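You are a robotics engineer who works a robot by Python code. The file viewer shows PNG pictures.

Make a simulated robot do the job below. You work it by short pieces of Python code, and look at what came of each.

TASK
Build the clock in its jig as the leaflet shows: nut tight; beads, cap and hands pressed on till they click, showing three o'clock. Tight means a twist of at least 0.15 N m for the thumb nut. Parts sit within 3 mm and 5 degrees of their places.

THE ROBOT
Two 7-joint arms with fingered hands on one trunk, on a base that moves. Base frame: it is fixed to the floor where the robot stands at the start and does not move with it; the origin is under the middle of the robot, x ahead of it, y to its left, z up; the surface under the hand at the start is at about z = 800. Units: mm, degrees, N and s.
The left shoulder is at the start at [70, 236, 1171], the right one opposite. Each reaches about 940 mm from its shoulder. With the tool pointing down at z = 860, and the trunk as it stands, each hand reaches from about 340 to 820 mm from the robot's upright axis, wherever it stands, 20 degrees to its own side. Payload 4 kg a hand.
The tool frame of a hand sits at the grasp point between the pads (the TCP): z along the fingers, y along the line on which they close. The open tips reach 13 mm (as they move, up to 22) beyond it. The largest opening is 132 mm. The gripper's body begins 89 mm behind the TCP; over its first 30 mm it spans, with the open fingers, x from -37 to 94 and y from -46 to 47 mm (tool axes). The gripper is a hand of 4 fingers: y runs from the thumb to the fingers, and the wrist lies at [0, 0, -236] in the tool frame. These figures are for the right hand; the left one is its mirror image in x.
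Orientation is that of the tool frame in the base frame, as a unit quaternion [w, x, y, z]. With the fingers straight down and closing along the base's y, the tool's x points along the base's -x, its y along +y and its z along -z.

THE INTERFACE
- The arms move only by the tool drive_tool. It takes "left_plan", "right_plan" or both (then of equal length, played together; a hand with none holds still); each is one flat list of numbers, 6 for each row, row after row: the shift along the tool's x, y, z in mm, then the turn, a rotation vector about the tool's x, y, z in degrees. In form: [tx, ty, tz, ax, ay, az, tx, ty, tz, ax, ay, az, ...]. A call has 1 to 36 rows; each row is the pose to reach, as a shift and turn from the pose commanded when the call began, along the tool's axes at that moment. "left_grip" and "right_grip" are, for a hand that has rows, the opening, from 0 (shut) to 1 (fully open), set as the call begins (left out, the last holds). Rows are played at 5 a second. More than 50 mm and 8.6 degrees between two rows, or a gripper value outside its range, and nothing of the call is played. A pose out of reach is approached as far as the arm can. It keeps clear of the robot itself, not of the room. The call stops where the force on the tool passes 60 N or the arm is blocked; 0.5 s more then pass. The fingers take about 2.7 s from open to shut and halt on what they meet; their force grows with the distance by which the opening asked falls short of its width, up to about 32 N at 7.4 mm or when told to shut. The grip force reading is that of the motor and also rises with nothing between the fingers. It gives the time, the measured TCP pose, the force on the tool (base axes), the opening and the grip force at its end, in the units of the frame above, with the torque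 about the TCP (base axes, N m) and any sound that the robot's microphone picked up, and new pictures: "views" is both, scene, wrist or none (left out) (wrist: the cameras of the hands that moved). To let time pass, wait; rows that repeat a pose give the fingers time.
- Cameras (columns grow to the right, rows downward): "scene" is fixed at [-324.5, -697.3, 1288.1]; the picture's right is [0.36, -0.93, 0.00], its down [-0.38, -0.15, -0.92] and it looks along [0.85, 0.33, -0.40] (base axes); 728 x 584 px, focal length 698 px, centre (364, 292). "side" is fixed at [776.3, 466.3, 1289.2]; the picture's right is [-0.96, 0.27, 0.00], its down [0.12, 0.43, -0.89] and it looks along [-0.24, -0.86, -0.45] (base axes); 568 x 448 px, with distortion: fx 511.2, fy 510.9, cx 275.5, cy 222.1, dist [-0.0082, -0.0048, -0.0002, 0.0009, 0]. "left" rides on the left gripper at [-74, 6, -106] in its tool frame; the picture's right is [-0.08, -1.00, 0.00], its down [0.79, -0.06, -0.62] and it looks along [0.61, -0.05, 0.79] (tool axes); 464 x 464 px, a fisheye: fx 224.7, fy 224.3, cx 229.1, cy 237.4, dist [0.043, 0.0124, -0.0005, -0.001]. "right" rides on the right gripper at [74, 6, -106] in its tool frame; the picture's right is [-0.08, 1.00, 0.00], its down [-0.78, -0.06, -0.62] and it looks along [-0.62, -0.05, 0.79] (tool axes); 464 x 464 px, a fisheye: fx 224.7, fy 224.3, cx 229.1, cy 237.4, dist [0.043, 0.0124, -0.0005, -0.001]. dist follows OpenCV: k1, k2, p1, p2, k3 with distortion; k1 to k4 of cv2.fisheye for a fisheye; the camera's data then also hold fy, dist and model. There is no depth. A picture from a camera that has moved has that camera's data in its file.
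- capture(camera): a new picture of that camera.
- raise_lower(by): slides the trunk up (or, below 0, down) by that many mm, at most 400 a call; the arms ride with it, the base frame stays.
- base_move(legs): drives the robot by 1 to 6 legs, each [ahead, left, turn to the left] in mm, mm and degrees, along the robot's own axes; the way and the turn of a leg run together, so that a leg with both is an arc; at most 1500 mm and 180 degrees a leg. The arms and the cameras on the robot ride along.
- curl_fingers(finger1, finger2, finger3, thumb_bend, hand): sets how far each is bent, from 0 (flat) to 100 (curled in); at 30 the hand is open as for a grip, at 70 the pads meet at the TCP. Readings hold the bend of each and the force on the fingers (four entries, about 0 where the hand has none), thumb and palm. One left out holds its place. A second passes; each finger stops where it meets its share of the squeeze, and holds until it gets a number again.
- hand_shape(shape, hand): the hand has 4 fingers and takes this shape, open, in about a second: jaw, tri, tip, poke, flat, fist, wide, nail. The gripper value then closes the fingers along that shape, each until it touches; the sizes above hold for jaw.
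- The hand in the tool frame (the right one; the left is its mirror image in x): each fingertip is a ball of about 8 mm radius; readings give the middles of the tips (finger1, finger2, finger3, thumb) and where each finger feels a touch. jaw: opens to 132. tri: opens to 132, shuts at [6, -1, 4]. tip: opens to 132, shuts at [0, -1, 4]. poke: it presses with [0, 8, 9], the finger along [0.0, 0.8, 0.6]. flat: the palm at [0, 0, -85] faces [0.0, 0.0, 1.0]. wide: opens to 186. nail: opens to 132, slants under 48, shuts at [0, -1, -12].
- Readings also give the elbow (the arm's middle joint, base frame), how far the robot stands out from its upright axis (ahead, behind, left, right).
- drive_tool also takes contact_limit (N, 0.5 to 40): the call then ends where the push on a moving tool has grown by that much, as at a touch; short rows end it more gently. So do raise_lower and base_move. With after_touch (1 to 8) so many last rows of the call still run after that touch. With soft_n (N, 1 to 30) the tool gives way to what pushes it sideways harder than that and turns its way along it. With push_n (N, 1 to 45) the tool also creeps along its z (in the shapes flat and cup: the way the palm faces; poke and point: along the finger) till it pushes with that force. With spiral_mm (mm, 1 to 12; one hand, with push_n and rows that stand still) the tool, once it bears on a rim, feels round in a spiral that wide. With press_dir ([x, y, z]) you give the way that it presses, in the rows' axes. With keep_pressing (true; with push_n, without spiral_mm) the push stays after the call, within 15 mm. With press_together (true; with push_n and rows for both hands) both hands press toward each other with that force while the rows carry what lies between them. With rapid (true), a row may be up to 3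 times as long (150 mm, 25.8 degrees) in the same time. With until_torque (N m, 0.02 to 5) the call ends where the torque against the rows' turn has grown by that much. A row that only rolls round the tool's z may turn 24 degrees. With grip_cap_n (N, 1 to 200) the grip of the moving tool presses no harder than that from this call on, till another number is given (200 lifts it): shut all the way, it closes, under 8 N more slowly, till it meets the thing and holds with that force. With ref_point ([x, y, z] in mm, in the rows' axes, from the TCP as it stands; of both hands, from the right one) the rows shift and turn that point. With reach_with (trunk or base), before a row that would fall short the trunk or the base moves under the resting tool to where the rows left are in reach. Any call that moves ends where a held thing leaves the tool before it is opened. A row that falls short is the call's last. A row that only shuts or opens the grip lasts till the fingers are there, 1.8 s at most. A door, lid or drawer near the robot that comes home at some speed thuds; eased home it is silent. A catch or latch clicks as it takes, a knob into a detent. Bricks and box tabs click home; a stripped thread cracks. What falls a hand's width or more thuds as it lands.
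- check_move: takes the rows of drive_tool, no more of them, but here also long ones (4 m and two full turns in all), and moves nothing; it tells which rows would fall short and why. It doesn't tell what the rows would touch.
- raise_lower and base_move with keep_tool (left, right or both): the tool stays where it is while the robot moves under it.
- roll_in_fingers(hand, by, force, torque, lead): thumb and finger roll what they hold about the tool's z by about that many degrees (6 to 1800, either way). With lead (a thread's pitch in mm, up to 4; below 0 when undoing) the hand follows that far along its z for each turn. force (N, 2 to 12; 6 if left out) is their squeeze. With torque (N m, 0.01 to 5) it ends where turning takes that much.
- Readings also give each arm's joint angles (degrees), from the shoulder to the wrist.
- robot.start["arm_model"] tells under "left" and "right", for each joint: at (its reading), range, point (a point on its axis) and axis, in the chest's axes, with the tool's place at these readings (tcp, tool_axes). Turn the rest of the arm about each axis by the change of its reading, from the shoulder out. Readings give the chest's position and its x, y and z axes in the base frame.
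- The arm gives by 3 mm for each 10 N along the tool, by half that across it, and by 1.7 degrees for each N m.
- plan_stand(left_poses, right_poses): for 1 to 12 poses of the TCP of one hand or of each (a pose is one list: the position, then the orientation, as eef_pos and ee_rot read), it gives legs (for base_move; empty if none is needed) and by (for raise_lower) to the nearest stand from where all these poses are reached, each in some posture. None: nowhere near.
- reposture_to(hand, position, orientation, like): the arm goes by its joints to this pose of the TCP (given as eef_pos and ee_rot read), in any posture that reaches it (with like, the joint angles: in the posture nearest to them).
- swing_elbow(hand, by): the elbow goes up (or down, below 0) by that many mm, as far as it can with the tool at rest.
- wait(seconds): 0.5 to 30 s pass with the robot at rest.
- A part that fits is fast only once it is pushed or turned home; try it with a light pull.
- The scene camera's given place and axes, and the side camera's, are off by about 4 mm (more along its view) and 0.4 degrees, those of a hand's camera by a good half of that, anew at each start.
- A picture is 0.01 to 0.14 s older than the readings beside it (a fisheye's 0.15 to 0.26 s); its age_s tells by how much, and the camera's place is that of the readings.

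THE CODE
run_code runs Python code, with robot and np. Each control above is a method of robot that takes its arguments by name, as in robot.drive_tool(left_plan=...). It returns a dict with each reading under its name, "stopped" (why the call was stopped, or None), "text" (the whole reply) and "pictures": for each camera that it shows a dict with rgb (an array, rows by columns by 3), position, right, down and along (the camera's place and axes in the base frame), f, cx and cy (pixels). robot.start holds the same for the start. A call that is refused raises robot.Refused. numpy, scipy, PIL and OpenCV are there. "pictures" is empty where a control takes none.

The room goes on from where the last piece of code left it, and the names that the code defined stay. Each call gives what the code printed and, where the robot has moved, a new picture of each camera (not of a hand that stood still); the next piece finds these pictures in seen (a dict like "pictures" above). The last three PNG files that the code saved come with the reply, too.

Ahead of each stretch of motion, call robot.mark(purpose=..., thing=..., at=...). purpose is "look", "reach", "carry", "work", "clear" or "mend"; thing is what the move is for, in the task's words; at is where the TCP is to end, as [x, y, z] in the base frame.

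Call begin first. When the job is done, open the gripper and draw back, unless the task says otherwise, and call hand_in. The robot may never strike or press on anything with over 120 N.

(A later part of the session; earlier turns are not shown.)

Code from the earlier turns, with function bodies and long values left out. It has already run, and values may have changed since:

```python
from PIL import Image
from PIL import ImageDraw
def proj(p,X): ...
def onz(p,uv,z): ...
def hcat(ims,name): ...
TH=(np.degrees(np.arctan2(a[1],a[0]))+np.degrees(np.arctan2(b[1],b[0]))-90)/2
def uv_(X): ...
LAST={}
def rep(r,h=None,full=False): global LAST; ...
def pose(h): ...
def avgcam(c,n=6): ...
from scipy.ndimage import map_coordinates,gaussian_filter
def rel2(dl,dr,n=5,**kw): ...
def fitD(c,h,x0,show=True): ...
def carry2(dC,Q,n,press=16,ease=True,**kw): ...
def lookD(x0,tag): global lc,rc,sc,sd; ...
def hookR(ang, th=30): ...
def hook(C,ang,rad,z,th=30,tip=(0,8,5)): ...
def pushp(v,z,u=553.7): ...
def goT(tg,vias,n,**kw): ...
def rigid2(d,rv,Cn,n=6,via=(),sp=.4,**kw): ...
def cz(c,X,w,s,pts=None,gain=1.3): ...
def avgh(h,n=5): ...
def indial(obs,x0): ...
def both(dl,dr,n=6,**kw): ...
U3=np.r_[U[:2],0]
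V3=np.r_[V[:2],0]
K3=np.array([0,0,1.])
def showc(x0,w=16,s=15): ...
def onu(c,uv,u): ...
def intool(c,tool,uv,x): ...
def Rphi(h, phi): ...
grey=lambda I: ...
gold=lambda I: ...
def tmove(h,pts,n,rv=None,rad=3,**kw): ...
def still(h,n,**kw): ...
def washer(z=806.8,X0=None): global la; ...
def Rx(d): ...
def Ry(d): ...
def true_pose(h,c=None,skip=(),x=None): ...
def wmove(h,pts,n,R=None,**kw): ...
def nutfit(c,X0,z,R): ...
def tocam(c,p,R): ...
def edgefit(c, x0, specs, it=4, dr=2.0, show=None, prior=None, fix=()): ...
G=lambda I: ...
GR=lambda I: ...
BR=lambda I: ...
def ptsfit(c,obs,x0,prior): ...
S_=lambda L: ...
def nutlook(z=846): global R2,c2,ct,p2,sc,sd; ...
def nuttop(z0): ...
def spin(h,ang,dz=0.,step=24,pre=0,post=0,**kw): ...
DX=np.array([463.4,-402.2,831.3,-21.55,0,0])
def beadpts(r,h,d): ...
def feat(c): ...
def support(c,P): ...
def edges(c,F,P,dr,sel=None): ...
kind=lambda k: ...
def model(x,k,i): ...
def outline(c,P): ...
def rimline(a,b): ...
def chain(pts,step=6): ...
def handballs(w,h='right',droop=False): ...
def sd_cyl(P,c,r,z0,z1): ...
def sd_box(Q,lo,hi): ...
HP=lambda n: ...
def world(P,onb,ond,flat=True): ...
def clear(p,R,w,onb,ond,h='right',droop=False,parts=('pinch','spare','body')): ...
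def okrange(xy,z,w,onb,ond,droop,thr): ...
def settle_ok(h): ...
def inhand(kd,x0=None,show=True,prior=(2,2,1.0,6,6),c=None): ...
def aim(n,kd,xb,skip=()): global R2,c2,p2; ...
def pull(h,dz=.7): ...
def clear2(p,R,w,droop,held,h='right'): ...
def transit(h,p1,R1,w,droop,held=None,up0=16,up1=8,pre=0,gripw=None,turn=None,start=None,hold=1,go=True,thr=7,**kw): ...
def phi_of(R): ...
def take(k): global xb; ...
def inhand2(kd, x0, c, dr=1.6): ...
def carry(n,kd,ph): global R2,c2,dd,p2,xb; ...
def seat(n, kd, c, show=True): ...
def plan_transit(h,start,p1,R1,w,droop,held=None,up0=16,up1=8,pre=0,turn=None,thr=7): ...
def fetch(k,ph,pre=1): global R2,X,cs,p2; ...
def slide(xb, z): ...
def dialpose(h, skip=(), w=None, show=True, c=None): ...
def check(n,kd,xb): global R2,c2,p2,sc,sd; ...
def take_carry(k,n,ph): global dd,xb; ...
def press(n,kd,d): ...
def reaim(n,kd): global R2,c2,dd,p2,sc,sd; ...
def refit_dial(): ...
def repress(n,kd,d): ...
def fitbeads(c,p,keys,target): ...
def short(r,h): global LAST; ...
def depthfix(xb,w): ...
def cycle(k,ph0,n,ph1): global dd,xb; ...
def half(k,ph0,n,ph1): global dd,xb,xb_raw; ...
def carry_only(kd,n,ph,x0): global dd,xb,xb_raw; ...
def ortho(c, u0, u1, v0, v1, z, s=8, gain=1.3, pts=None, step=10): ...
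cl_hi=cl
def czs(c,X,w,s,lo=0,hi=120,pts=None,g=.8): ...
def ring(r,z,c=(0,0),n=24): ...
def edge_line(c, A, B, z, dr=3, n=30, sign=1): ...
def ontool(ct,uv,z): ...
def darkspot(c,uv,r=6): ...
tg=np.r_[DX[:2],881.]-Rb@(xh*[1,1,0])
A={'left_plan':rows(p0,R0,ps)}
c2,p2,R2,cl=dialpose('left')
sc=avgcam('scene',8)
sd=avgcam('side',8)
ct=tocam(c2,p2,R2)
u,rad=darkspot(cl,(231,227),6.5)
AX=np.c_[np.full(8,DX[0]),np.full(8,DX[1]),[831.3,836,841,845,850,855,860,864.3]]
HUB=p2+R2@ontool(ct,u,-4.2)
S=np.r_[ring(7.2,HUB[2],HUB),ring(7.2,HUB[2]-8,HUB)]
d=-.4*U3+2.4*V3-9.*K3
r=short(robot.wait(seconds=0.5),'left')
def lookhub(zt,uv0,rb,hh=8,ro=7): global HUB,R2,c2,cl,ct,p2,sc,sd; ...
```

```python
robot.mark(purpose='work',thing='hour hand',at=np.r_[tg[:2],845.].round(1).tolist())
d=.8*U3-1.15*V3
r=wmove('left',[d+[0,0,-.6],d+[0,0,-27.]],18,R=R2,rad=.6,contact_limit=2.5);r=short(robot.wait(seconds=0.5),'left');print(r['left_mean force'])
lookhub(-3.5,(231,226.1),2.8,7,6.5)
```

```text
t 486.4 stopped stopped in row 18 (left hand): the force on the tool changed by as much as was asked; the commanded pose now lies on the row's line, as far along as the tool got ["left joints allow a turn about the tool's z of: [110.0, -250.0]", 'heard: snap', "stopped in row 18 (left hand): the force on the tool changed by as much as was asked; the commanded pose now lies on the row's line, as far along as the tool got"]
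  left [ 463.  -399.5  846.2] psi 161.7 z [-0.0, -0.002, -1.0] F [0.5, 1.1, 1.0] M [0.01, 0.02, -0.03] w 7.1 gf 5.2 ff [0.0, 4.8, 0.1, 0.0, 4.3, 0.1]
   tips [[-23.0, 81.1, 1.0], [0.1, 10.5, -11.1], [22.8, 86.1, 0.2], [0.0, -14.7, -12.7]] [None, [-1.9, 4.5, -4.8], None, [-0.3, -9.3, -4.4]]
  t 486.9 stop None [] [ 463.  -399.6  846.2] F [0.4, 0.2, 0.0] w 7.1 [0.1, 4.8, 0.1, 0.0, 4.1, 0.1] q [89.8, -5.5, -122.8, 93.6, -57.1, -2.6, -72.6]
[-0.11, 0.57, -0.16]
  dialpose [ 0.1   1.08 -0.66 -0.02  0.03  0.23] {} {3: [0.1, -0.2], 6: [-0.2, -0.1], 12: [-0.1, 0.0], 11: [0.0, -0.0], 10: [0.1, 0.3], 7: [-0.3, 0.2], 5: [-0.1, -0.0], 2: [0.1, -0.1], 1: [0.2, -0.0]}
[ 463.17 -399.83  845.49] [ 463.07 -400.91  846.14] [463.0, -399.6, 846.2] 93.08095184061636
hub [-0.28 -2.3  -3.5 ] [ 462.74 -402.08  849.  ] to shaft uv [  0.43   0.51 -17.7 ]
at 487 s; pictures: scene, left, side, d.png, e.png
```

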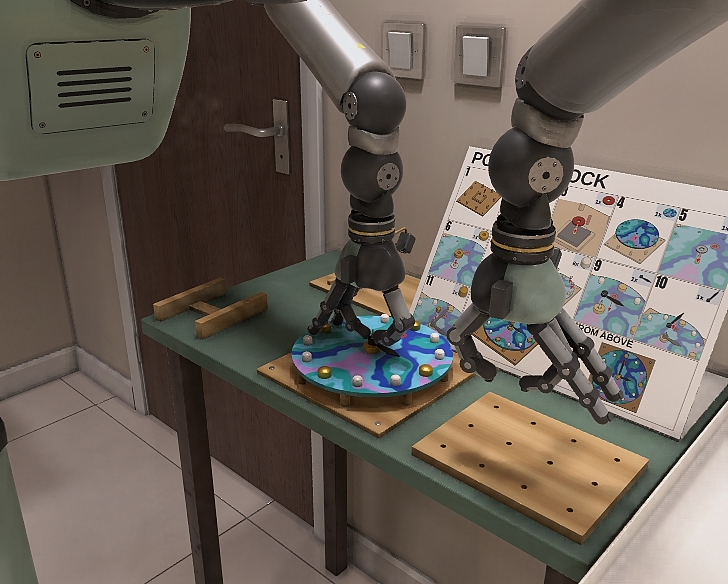

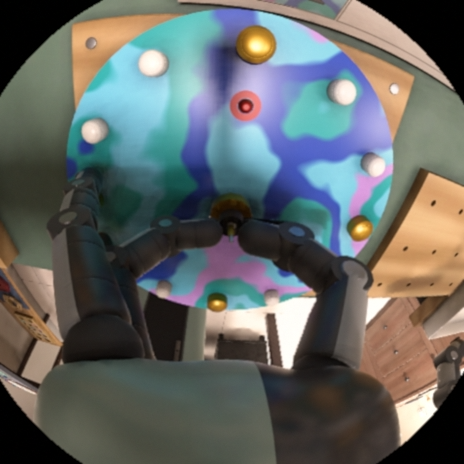

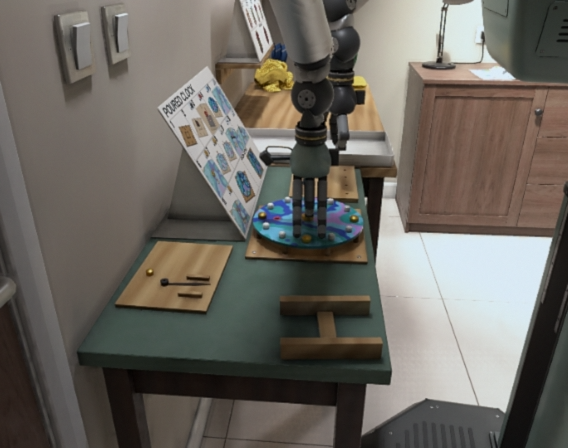

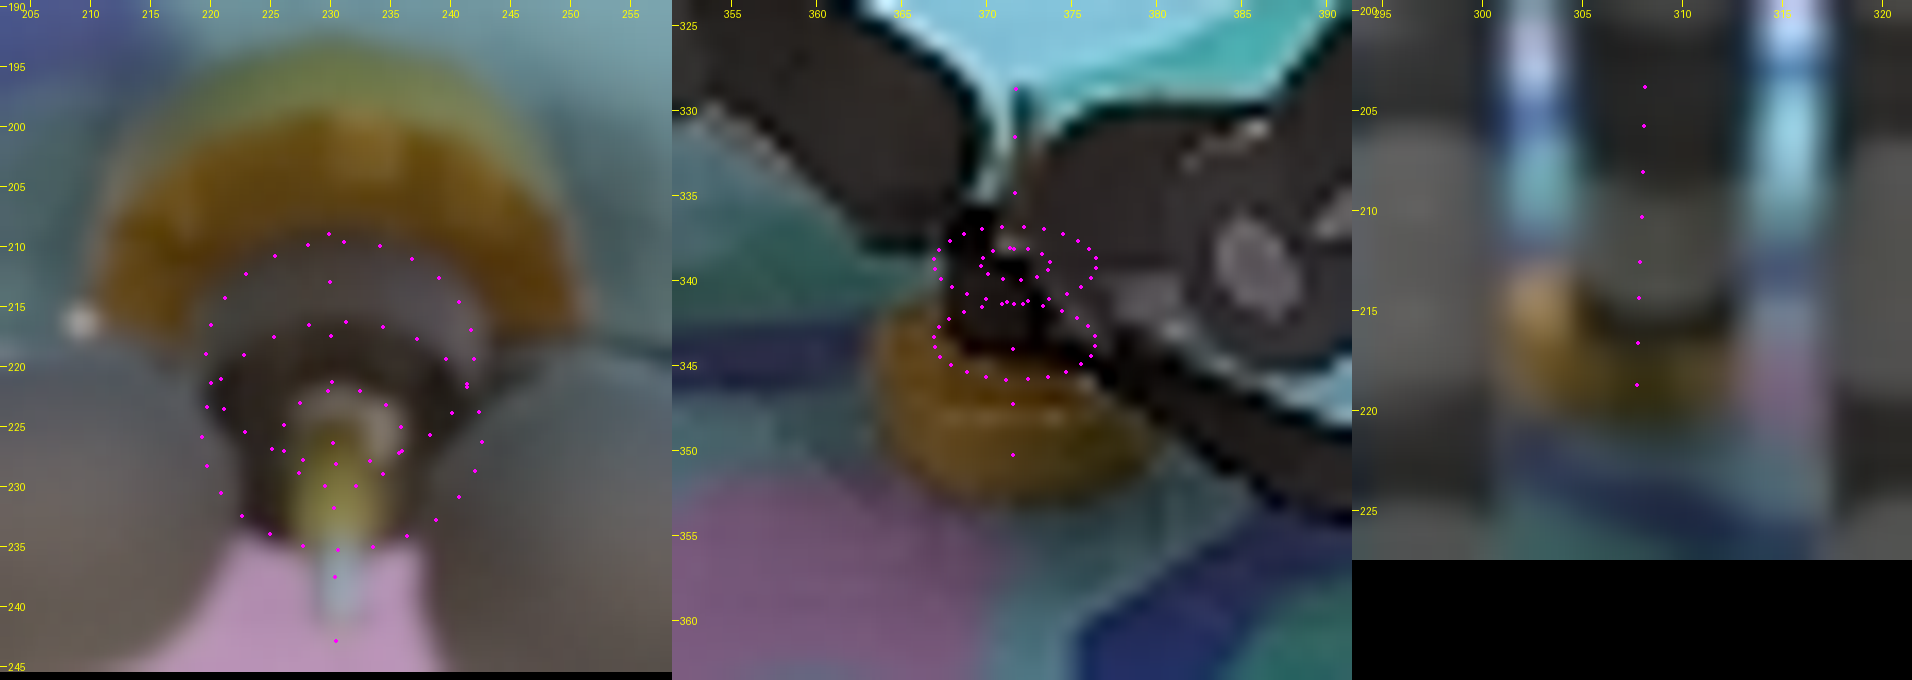

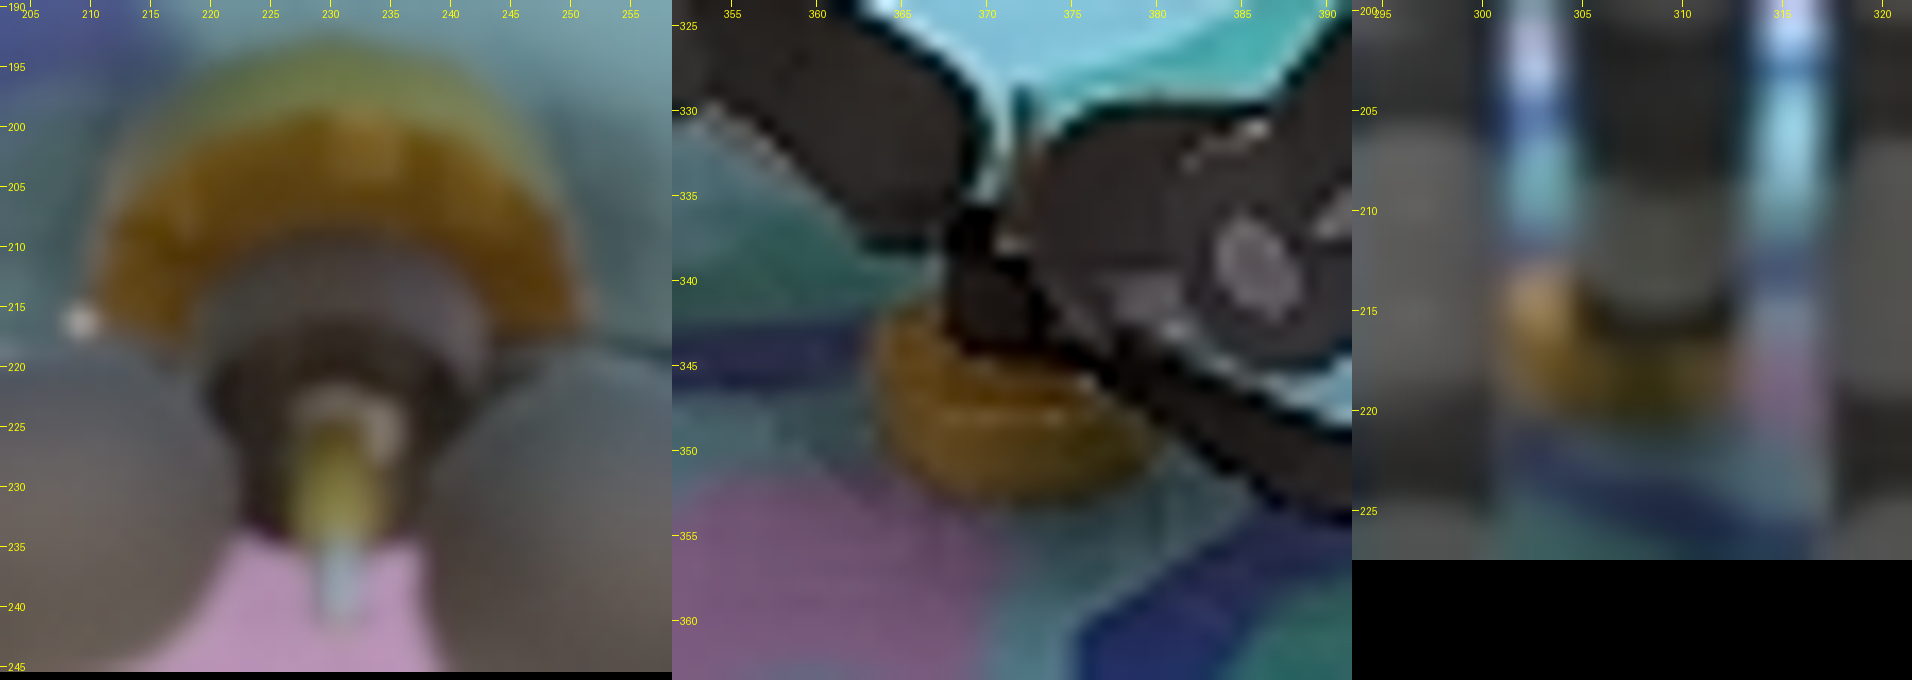

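```python
r=pull('left',1.0)
sc=avgcam('scene',10);c2,p2,R2,cl=dialpose('left',c=avgh('left',6))
def az(X):return np.degrees(np.arctan2(X[1]-DX[1],X[0]-DX[0]))
def dirpts(a,z,rs):return np.array([[DX[0]+r_*np.cos(np.radians(a)),DX[1]+r_*np.sin(np.radians(a)),z] for r_ in rs])
a3=DX[3]-90;P=np.r_[dirpts(a3,843.5,[20,30,40,52]),dirpts(a3+5,843.5,[52]),dirpts(a3-5,843.5,[52])]
hcat([czs(sc,P[1],30,14,hi=255,pts=P),czs(c2,P[1],60,7,hi=200,pts=P)],'a.png')
```

```text
t 488.2 stopped None ["left joints allow a turn about the tool's z of: [110.0, -250.0]"]
  left [ 462.8 -399.   847.3] psi 161.7 z [-0.0, -0.002, -1.0] F [-0.2, 1.2, -2.5] M [-0.01, 0.01, 0.0] w 4.7 gf 9.4 ff [0.0, 7.7, 0.0, 0.0, 7.4, 0.0]
   mean force [-0.37, 0.64, -1.95] [None, [-1.9, 4.7, -2.6], None, [0.4, -8.5, -2.2]]
  dialpose [ 0.22  0.9  -0.73 -0.03  0.1   0.29] {} {3: [0.1, -0.3], 6: [-0.2, -0.1], 12: [-0.0, 0.0], 11: [0.0, -0.0], 10: [0.1, 0.4], 7: [-0.3, 0.1], 5: [-0.1, -0.1], 2: [0.1, -0.2], 1: [0.2, -0.0]}
at 488 s; pictures: scene, side, a.png
```

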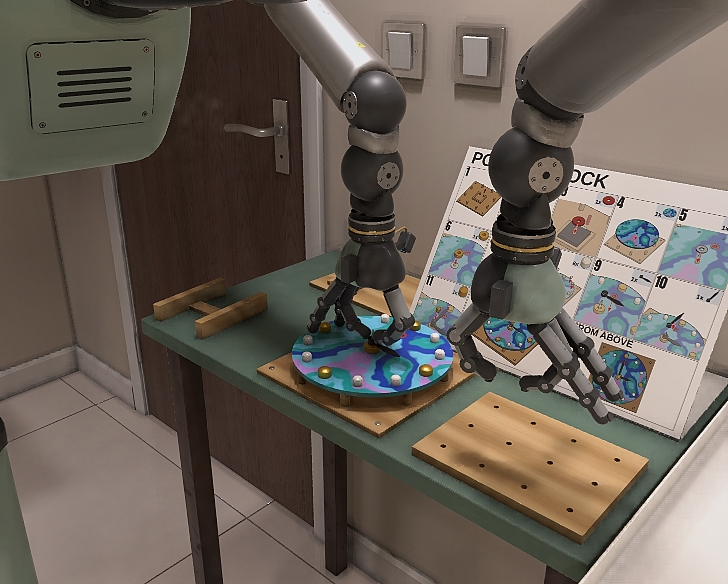

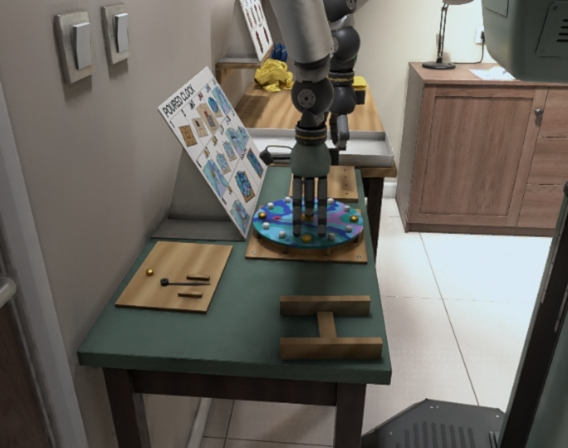

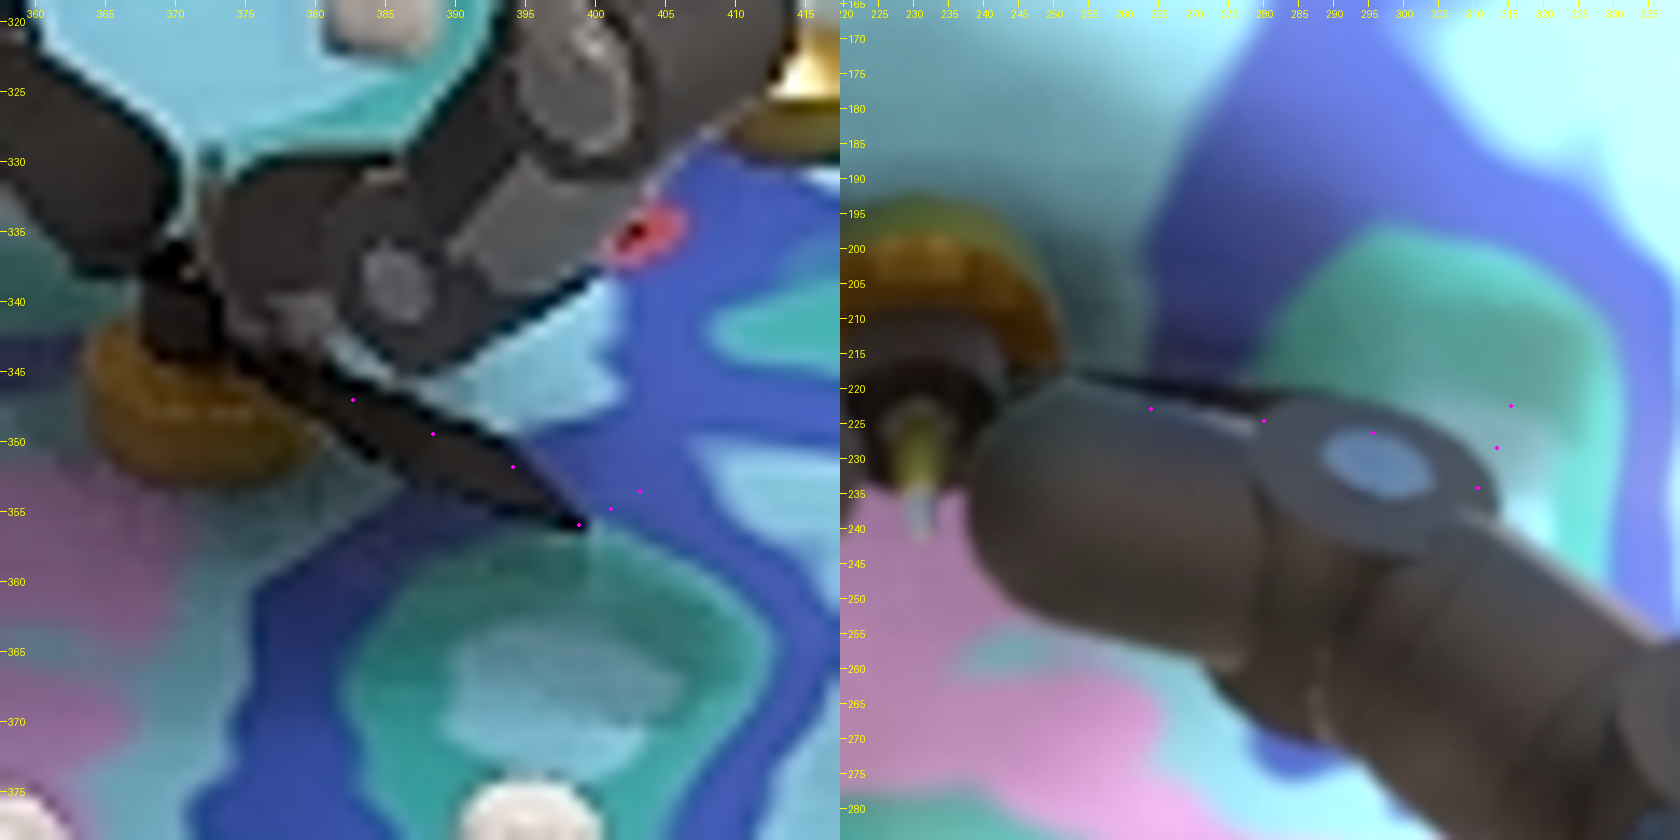

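```python
# blade outline from the picture taken over the tray
def orthoB(c,C,a,z,x0,x1,y0,y1,s=12,gain=1.4,pts=None,g=.7):
    e1=np.array([np.cos(np.radians(a)),np.sin(np.radians(a)),0]);e2=np.cross([0,0,1],e1)
    xx,yy=np.meshgrid(np.arange(x0,x1,1/s),np.arange(y1,y0,-1/s));X=np.r_[C[:2],z]+xx.ravel()[:,None]*e1+yy.ravel()[:,None]*e2;q=proj(c,X)
    I=np.stack([map_coordinates(c['rgb'][...,k].astype(float),[q[:,1],q[:,0]],order=3,mode='nearest').reshape(xx.shape) for k in range(3)],-1)
    im=Image.fromarray(np.clip(255*(np.clip(I,0,255)/255*gain)**g,0,255).astype(np.uint8));d=ImageDraw.Draw(im)
    for x in range(int(np.ceil(x0/10))*10,int(x1),10):d.line([(x-x0)*s,0,(x-x0)*s,6],fill=(255,255,0));d.text(((x-x0)*s-8,8),str(x),fill=(255,255,0))
    for y in range(int(np.ceil(y0/5))*5,int(y1),5):d.line([0,(y1-y)*s,6,(y1-y)*s],fill=(255,255,0));d.text((8,(y1-y)*s-5),str(y),fill=(255,255,0))
    for x in np.arange(x0,x1,2):d.ellipse([(x-x0)*s-1,y1*s-1,(x-x0)*s+1,y1*s+1],fill=(0,255,0))
    if pts is not None:
        for x,y in pts:d.ellipse([(x-x0)*s-1.5,(y1-y)*s-1.5,(x-x0)*s+1.5,(y1-y)*s+1.5],fill=(255,0,255))
    return im
def vcat(ims,name):
    o=Image.new('RGB',(max(i.width for i in ims),sum(i.height for i in ims)));y=0
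    for i in ims:o.paste(i,(0,y));y+=i.height
    o.save(name)
Ch=onz(cl_hi,(253.9,158.9),812.8)
HB=np.array([(6.5+(33.5-6.5)*f,s*(3+3.3*f)) for f in np.linspace(0,1,10) for s in(1,-1)]+[(33.5+18.5*f,s*6.3*(1-f)) for f in np.linspace(0,1,7) for s in(1,-1)])
vcat([orthoB(cl_hi,Ch,TH-12.6,806.7,-12,100,-13,13,pts=HB),orthoB(sc,DX+[.15,-.45,0,0,0,0],a3,843.8,-12,100,-13,13,pts=HB,gain=1.2),orthoB(c2,DX,a3,843.8,-12,100,-13,13,pts=HB,gain=2)],'a.png')
```

```text
at 488 s; pictures: a.png
```

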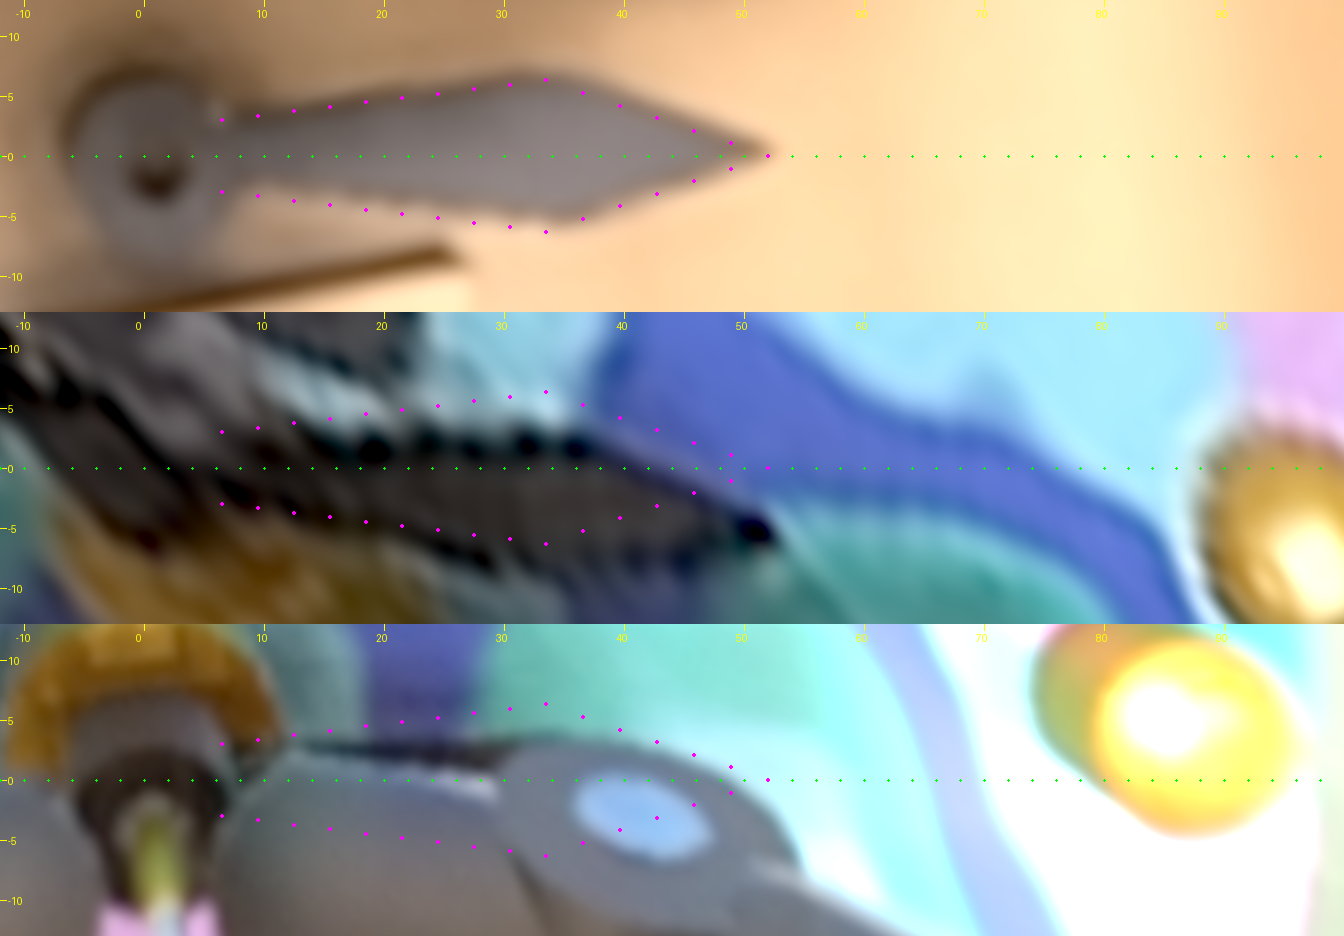

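```python
p,R=pose('left');robot.mark(purpose='mend',thing='hour hand',at=p.round(1).tolist())
pl=[]
for f in (.15,.35,.55,.75,.92,1,1,1):pl+=[0,0,.5*min(1,f*2),0,0,-4.2*f]
r=rep(robot.drive_tool(left_plan=pl,ref_point=[-.5,-2.2,0],until_torque=.1),'left');print(r['left_fingertips'],r['left_touch'],r.get('left_mean force'))
def lookblade(a,z,B,name='a.png',L=100):
    global sc,c2,p2,R2,cl
    sc=avgcam('scene',10);c2,p2,R2,cl=dialpose('left',c=avgh('left',6));print(p2,phi_of(R2))
    vcat([orthoB(sc,DX+[.15,-.45,0,0,0,0],a,z,-12,L,-13,13,pts=B,gain=1.2),orthoB(c2,DX,a,z,-12,L,-13,13,pts=B,gain=2)],name)
lookblade(a3,843.8,HB)
```

```text
t 489.9 stopped None ["left joints allow a turn about the tool's z of: [120.0, -250.0]"]
  left [ 462.7 -398.5  847.1] psi 165.6 z [0.004, -0.001, -1.0] F [0.2, 0.5, -0.8] M [-0.01, -0.02, -0.11] w 5.2 gf 8.9 ff [0.2, 8.4, 0.2, 0.1, 8.4, 0.0]
[[-23.2, 76.5, 4.4], [0.6, 10.2, -10.0], [22.7, 83.4, 1.9], [0.7, -14.4, -11.7]] [None, [-3.3, 5.0, -3.3], None, [-1.3, -9.0, -2.8]] [-0.93, 0.1, 0.5]
  dialpose [-1.58  1.12 -1.09 -0.04  0.13  0.11] {} {3: [0.1, -0.3], 6: [-0.1, -0.2], 12: [0.1, -0.1], 11: [0.0, -0.0], 10: [0.0, 0.4], 7: [-0.3, 0.2], 5: [-0.2, -0.2], 2: [0.1, -0.2], 1: [0.2, -0.1]}
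[ 462.99 -399.91  846.33] 96.83266765848981
at 490 s; pictures: scene, left, side, a.png
```

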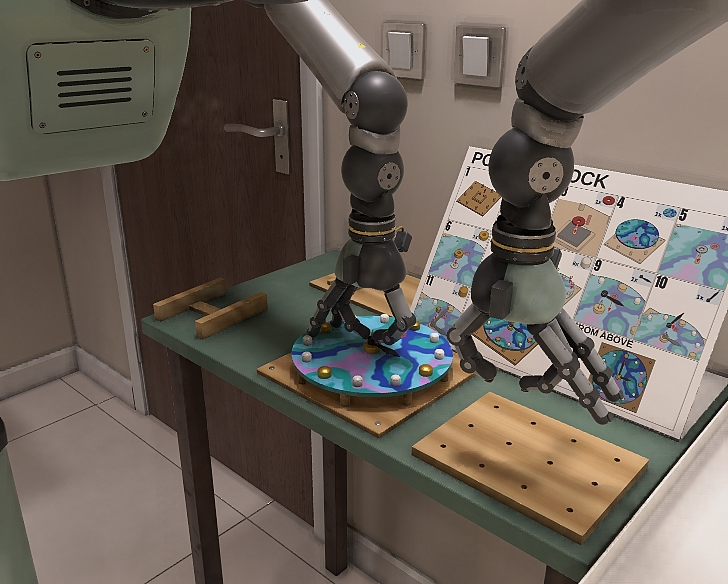

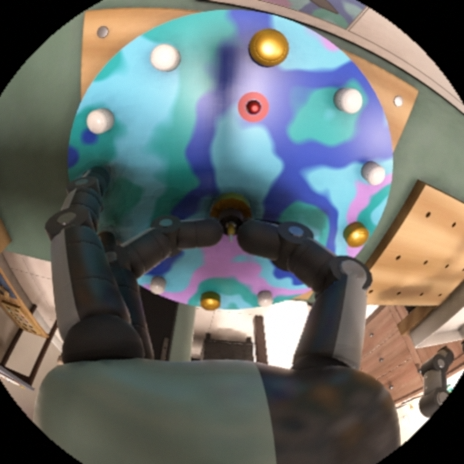

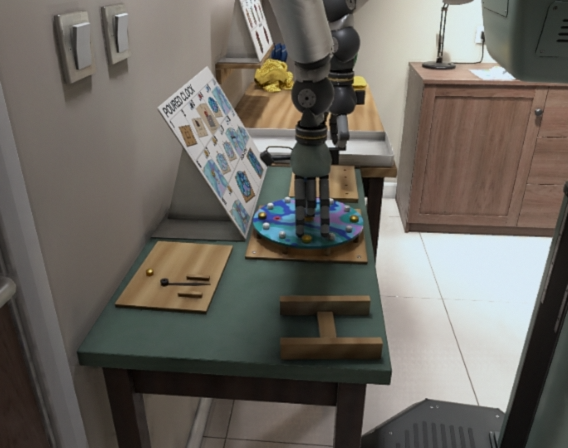

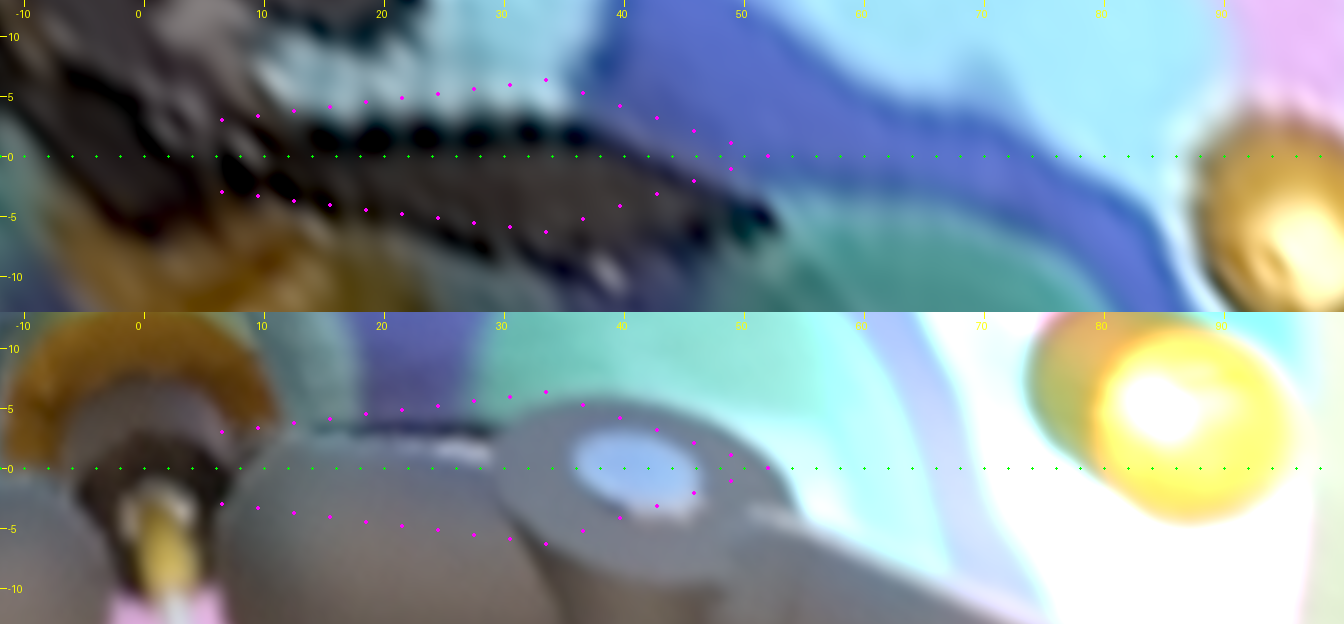

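```python
p,R=pose('left');robot.mark(purpose='mend',thing='hour hand',at=p.round(1).tolist())
pl=[]
for f in (0,.1,.35,.65,.9,1):pl+=[0,0,0,0,0,10.*f]
r=rep(robot.drive_tool(left_plan=pl,ref_point=[-.8,-2.2,0],left_grip=13/132),'left');print(r['left_fingertips'],r.get('left_touch'))
lookblade(a3,843.8,HB);ct=tocam(c2,p2,R2);print('shaft in tool',R2.T@(np.r_[DX[:2],850]-p2))
hcat([czs(c2,np.r_[DX[:2],850],40,10,hi=160,pts=AX),czs(sc,np.r_[DX[:2],850],30,13,hi=255)],'b.png')
```

```text
t 492.2 stopped None ["left joints allow a turn about the tool's z of: [110.0, -260.0]"]
  left [ 463.6 -398.8  847.4] psi 155.7 z [0.004, -0.001, -1.0] F [0.2, -0.3, 0.7] M [-0.03, -0.04, 0.02] w 12.3 gf 0.2 ff [0.1, 0.1, 0.0, 0.1, 0.0, 0.1]
[[-23.2, 101.7, -11.3], [0.2, 14.7, -9.1], [23.6, 96.0, -5.8], [-0.6, -17.1, -12.3]] None
  dialpose [ 0.12  0.32 -0.48 -0.06  0.08 -0.18] {} {3: [0.0, -0.2], 6: [-0.2, -0.1], 12: [-0.1, 0.1], 11: [0.0, -0.0], 10: [0.1, 0.4], 7: [-0.2, 0.2], 5: [-0.1, -0.1], 2: [0.0, -0.2], 1: [0.3, -0.1]}
[ 463.95 -399.54  846.1 ] 86.69306668100342
shaft in tool [-0.37 -2.28 -3.9 ]
at 492 s; pictures: scene, left, side, a.png, b.png
```

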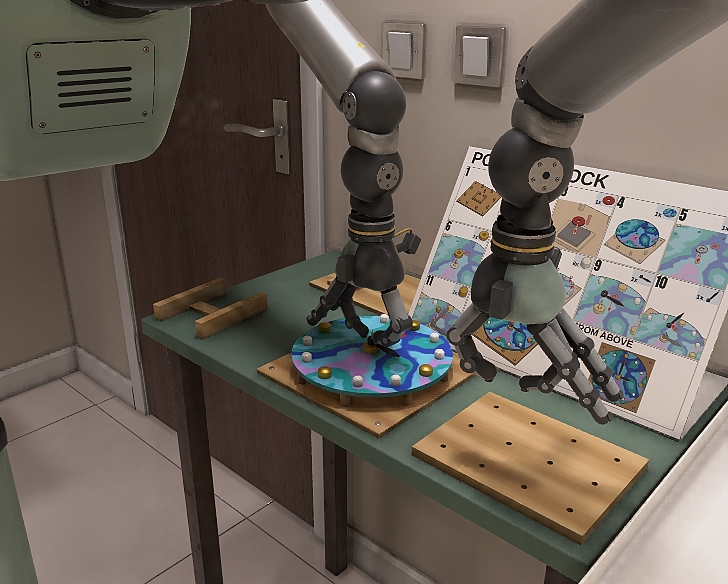

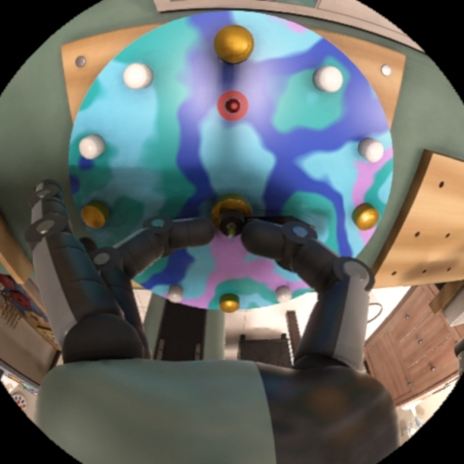

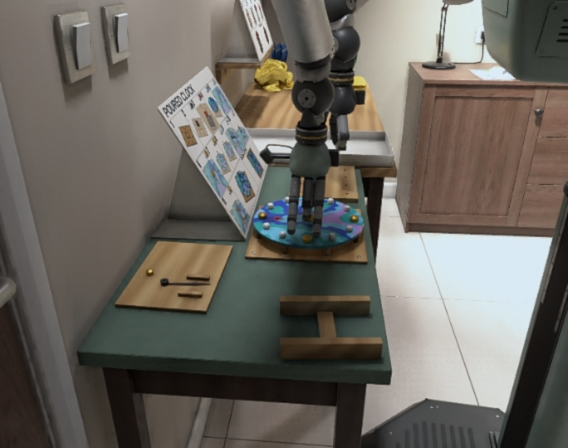

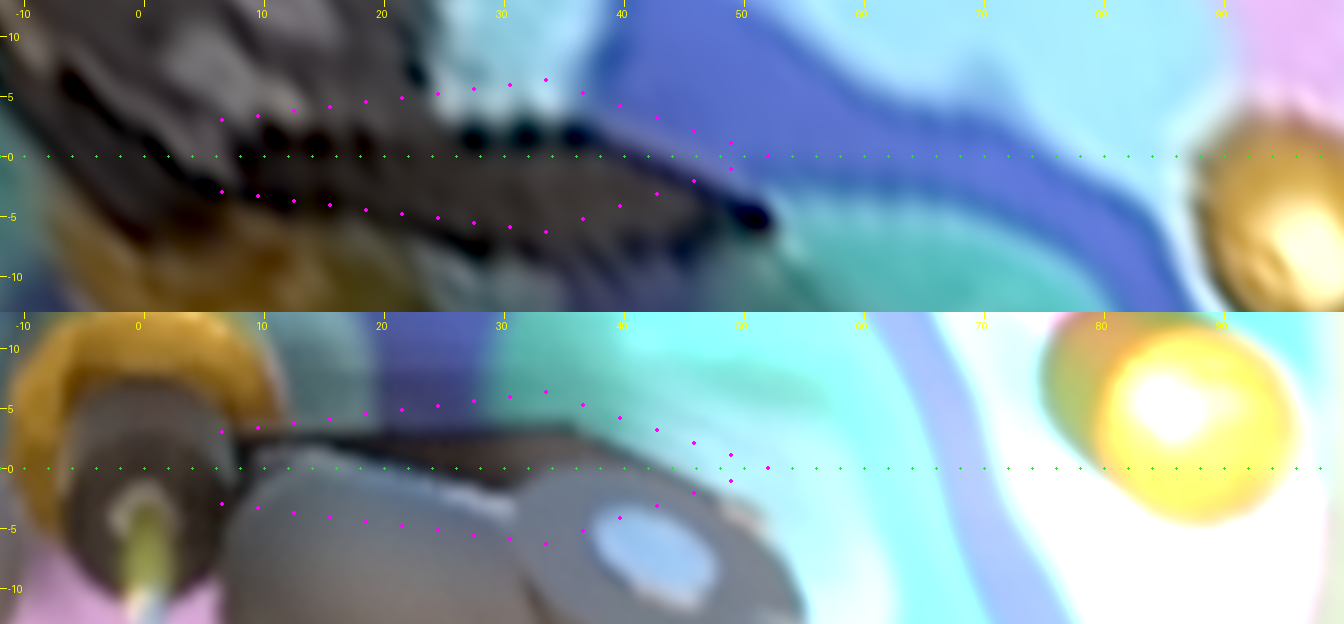

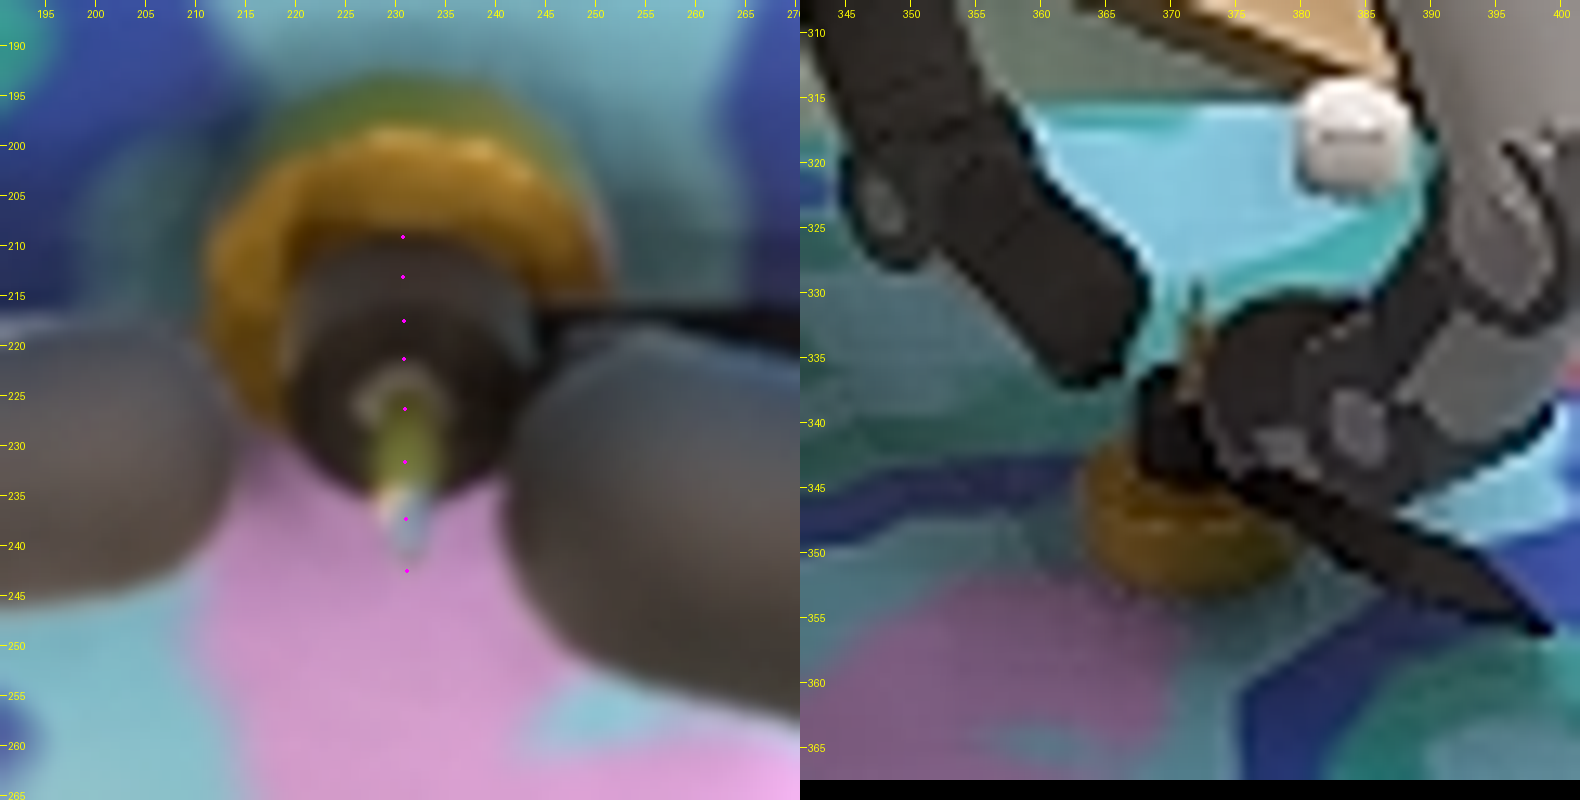

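```python
r=still('left',3,grip=0,grip_cap_n=22)
if r['left_finger forces'][1]<15:r=short(robot.wait(seconds=0.6),'left');print(r['left_fingertips'],r['left_touch'],r['left_moment'])
pl=[]
for f in np.r_[np.arange(1,10)/9,1,1]:pl+=[0,0,0,0,0,-7.5*f]
r=rep(robot.drive_tool(left_plan=pl,ref_point=[-.5,-2.2,0],until_torque=.2),'left');print(r['left_fingertips'],r['left_touch'],r.get('left_mean force'))
lookblade(a3,843.8,HB)
```

```text
t 493.7 stopped None ["left joints allow a turn about the tool's z of: [110.0, -260.0]"]
  left [ 463.5 -398.7  847.4] psi 155.8 z [0.006, 0.001, -1.0] F [-0.3, 0.9, 0.3] M [-0.03, 0.02, 0.02] w 6.0 gf 11.1 ff [0.0, 8.6, 0.1, 0.0, 8.5, 0.0]
   tips [[-22.6, 92.4, -3.4], [0.1, 11.2, -10.0], [23.5, 93.1, -4.5], [-0.2, -15.8, -12.3]] [None, [-0.7, 5.5, -3.7], None, [-0.8, -8.8, -4.0]]
  t 494.3 stop None [] [ 463.4 -398.9  847.6] F [-0.7, -1.2, -0.1] w 5.2 [0.0, 12.4, 0.0, 0.0, 12.9, 0.0] q [90.5, -6.1, -123.6, 93.8, -56.5, -2.1, -77.7]
[[-22.6, 87.0, -0.9], [0.1, 11.2, -10.0], [23.1, 86.9, -1.5], [-0.1, -14.4, -12.8]] [None, [-0.7, 6.3, -4.5], None, [-0.9, -8.0, -2.9]] [-0.01, 0.0, -0.02]
t 497.5 stopped None ["left joints allow a turn about the tool's z of: [120.0, -250.0]"]
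  left [ 463.2 -398.9  847.6] psi 163.1 z [0.006, 0.001, -1.0] F [-0.6, -1.8, 2.2] M [-0.03, 0.0, -0.06] w 4.9 gf 21.7 ff [0.0, 18.4, 0.0, 0.1, 21.6, 0.0]
[[-22.7, 77.7, 3.7], [0.1, 11.2, -10.0], [22.7, 77.6, 4.1], [-0.1, -14.4, -12.8]] [None, [-2.6, 5.1, -3.1], None, [0.2, -8.6, -3.6]] [-0.17, -2.27, 2.79]
  dialpose [-1.48 -0.02  0.43 -0.07  0.07  0.62] {} {3: [0.1, -0.2], 6: [-0.2, -0.2], 12: [0.0, -0.0], 11: [0.0, -0.0], 10: [0.0, 0.3], 7: [-0.3, 0.2], 5: [-0.1, -0.1], 2: [0.1, -0.2], 1: [0.2, -0.0]}
[ 462.84 -400.17  846.44] 94.81648112585077
at 498 s; pictures: scene, left, side, a.png
```

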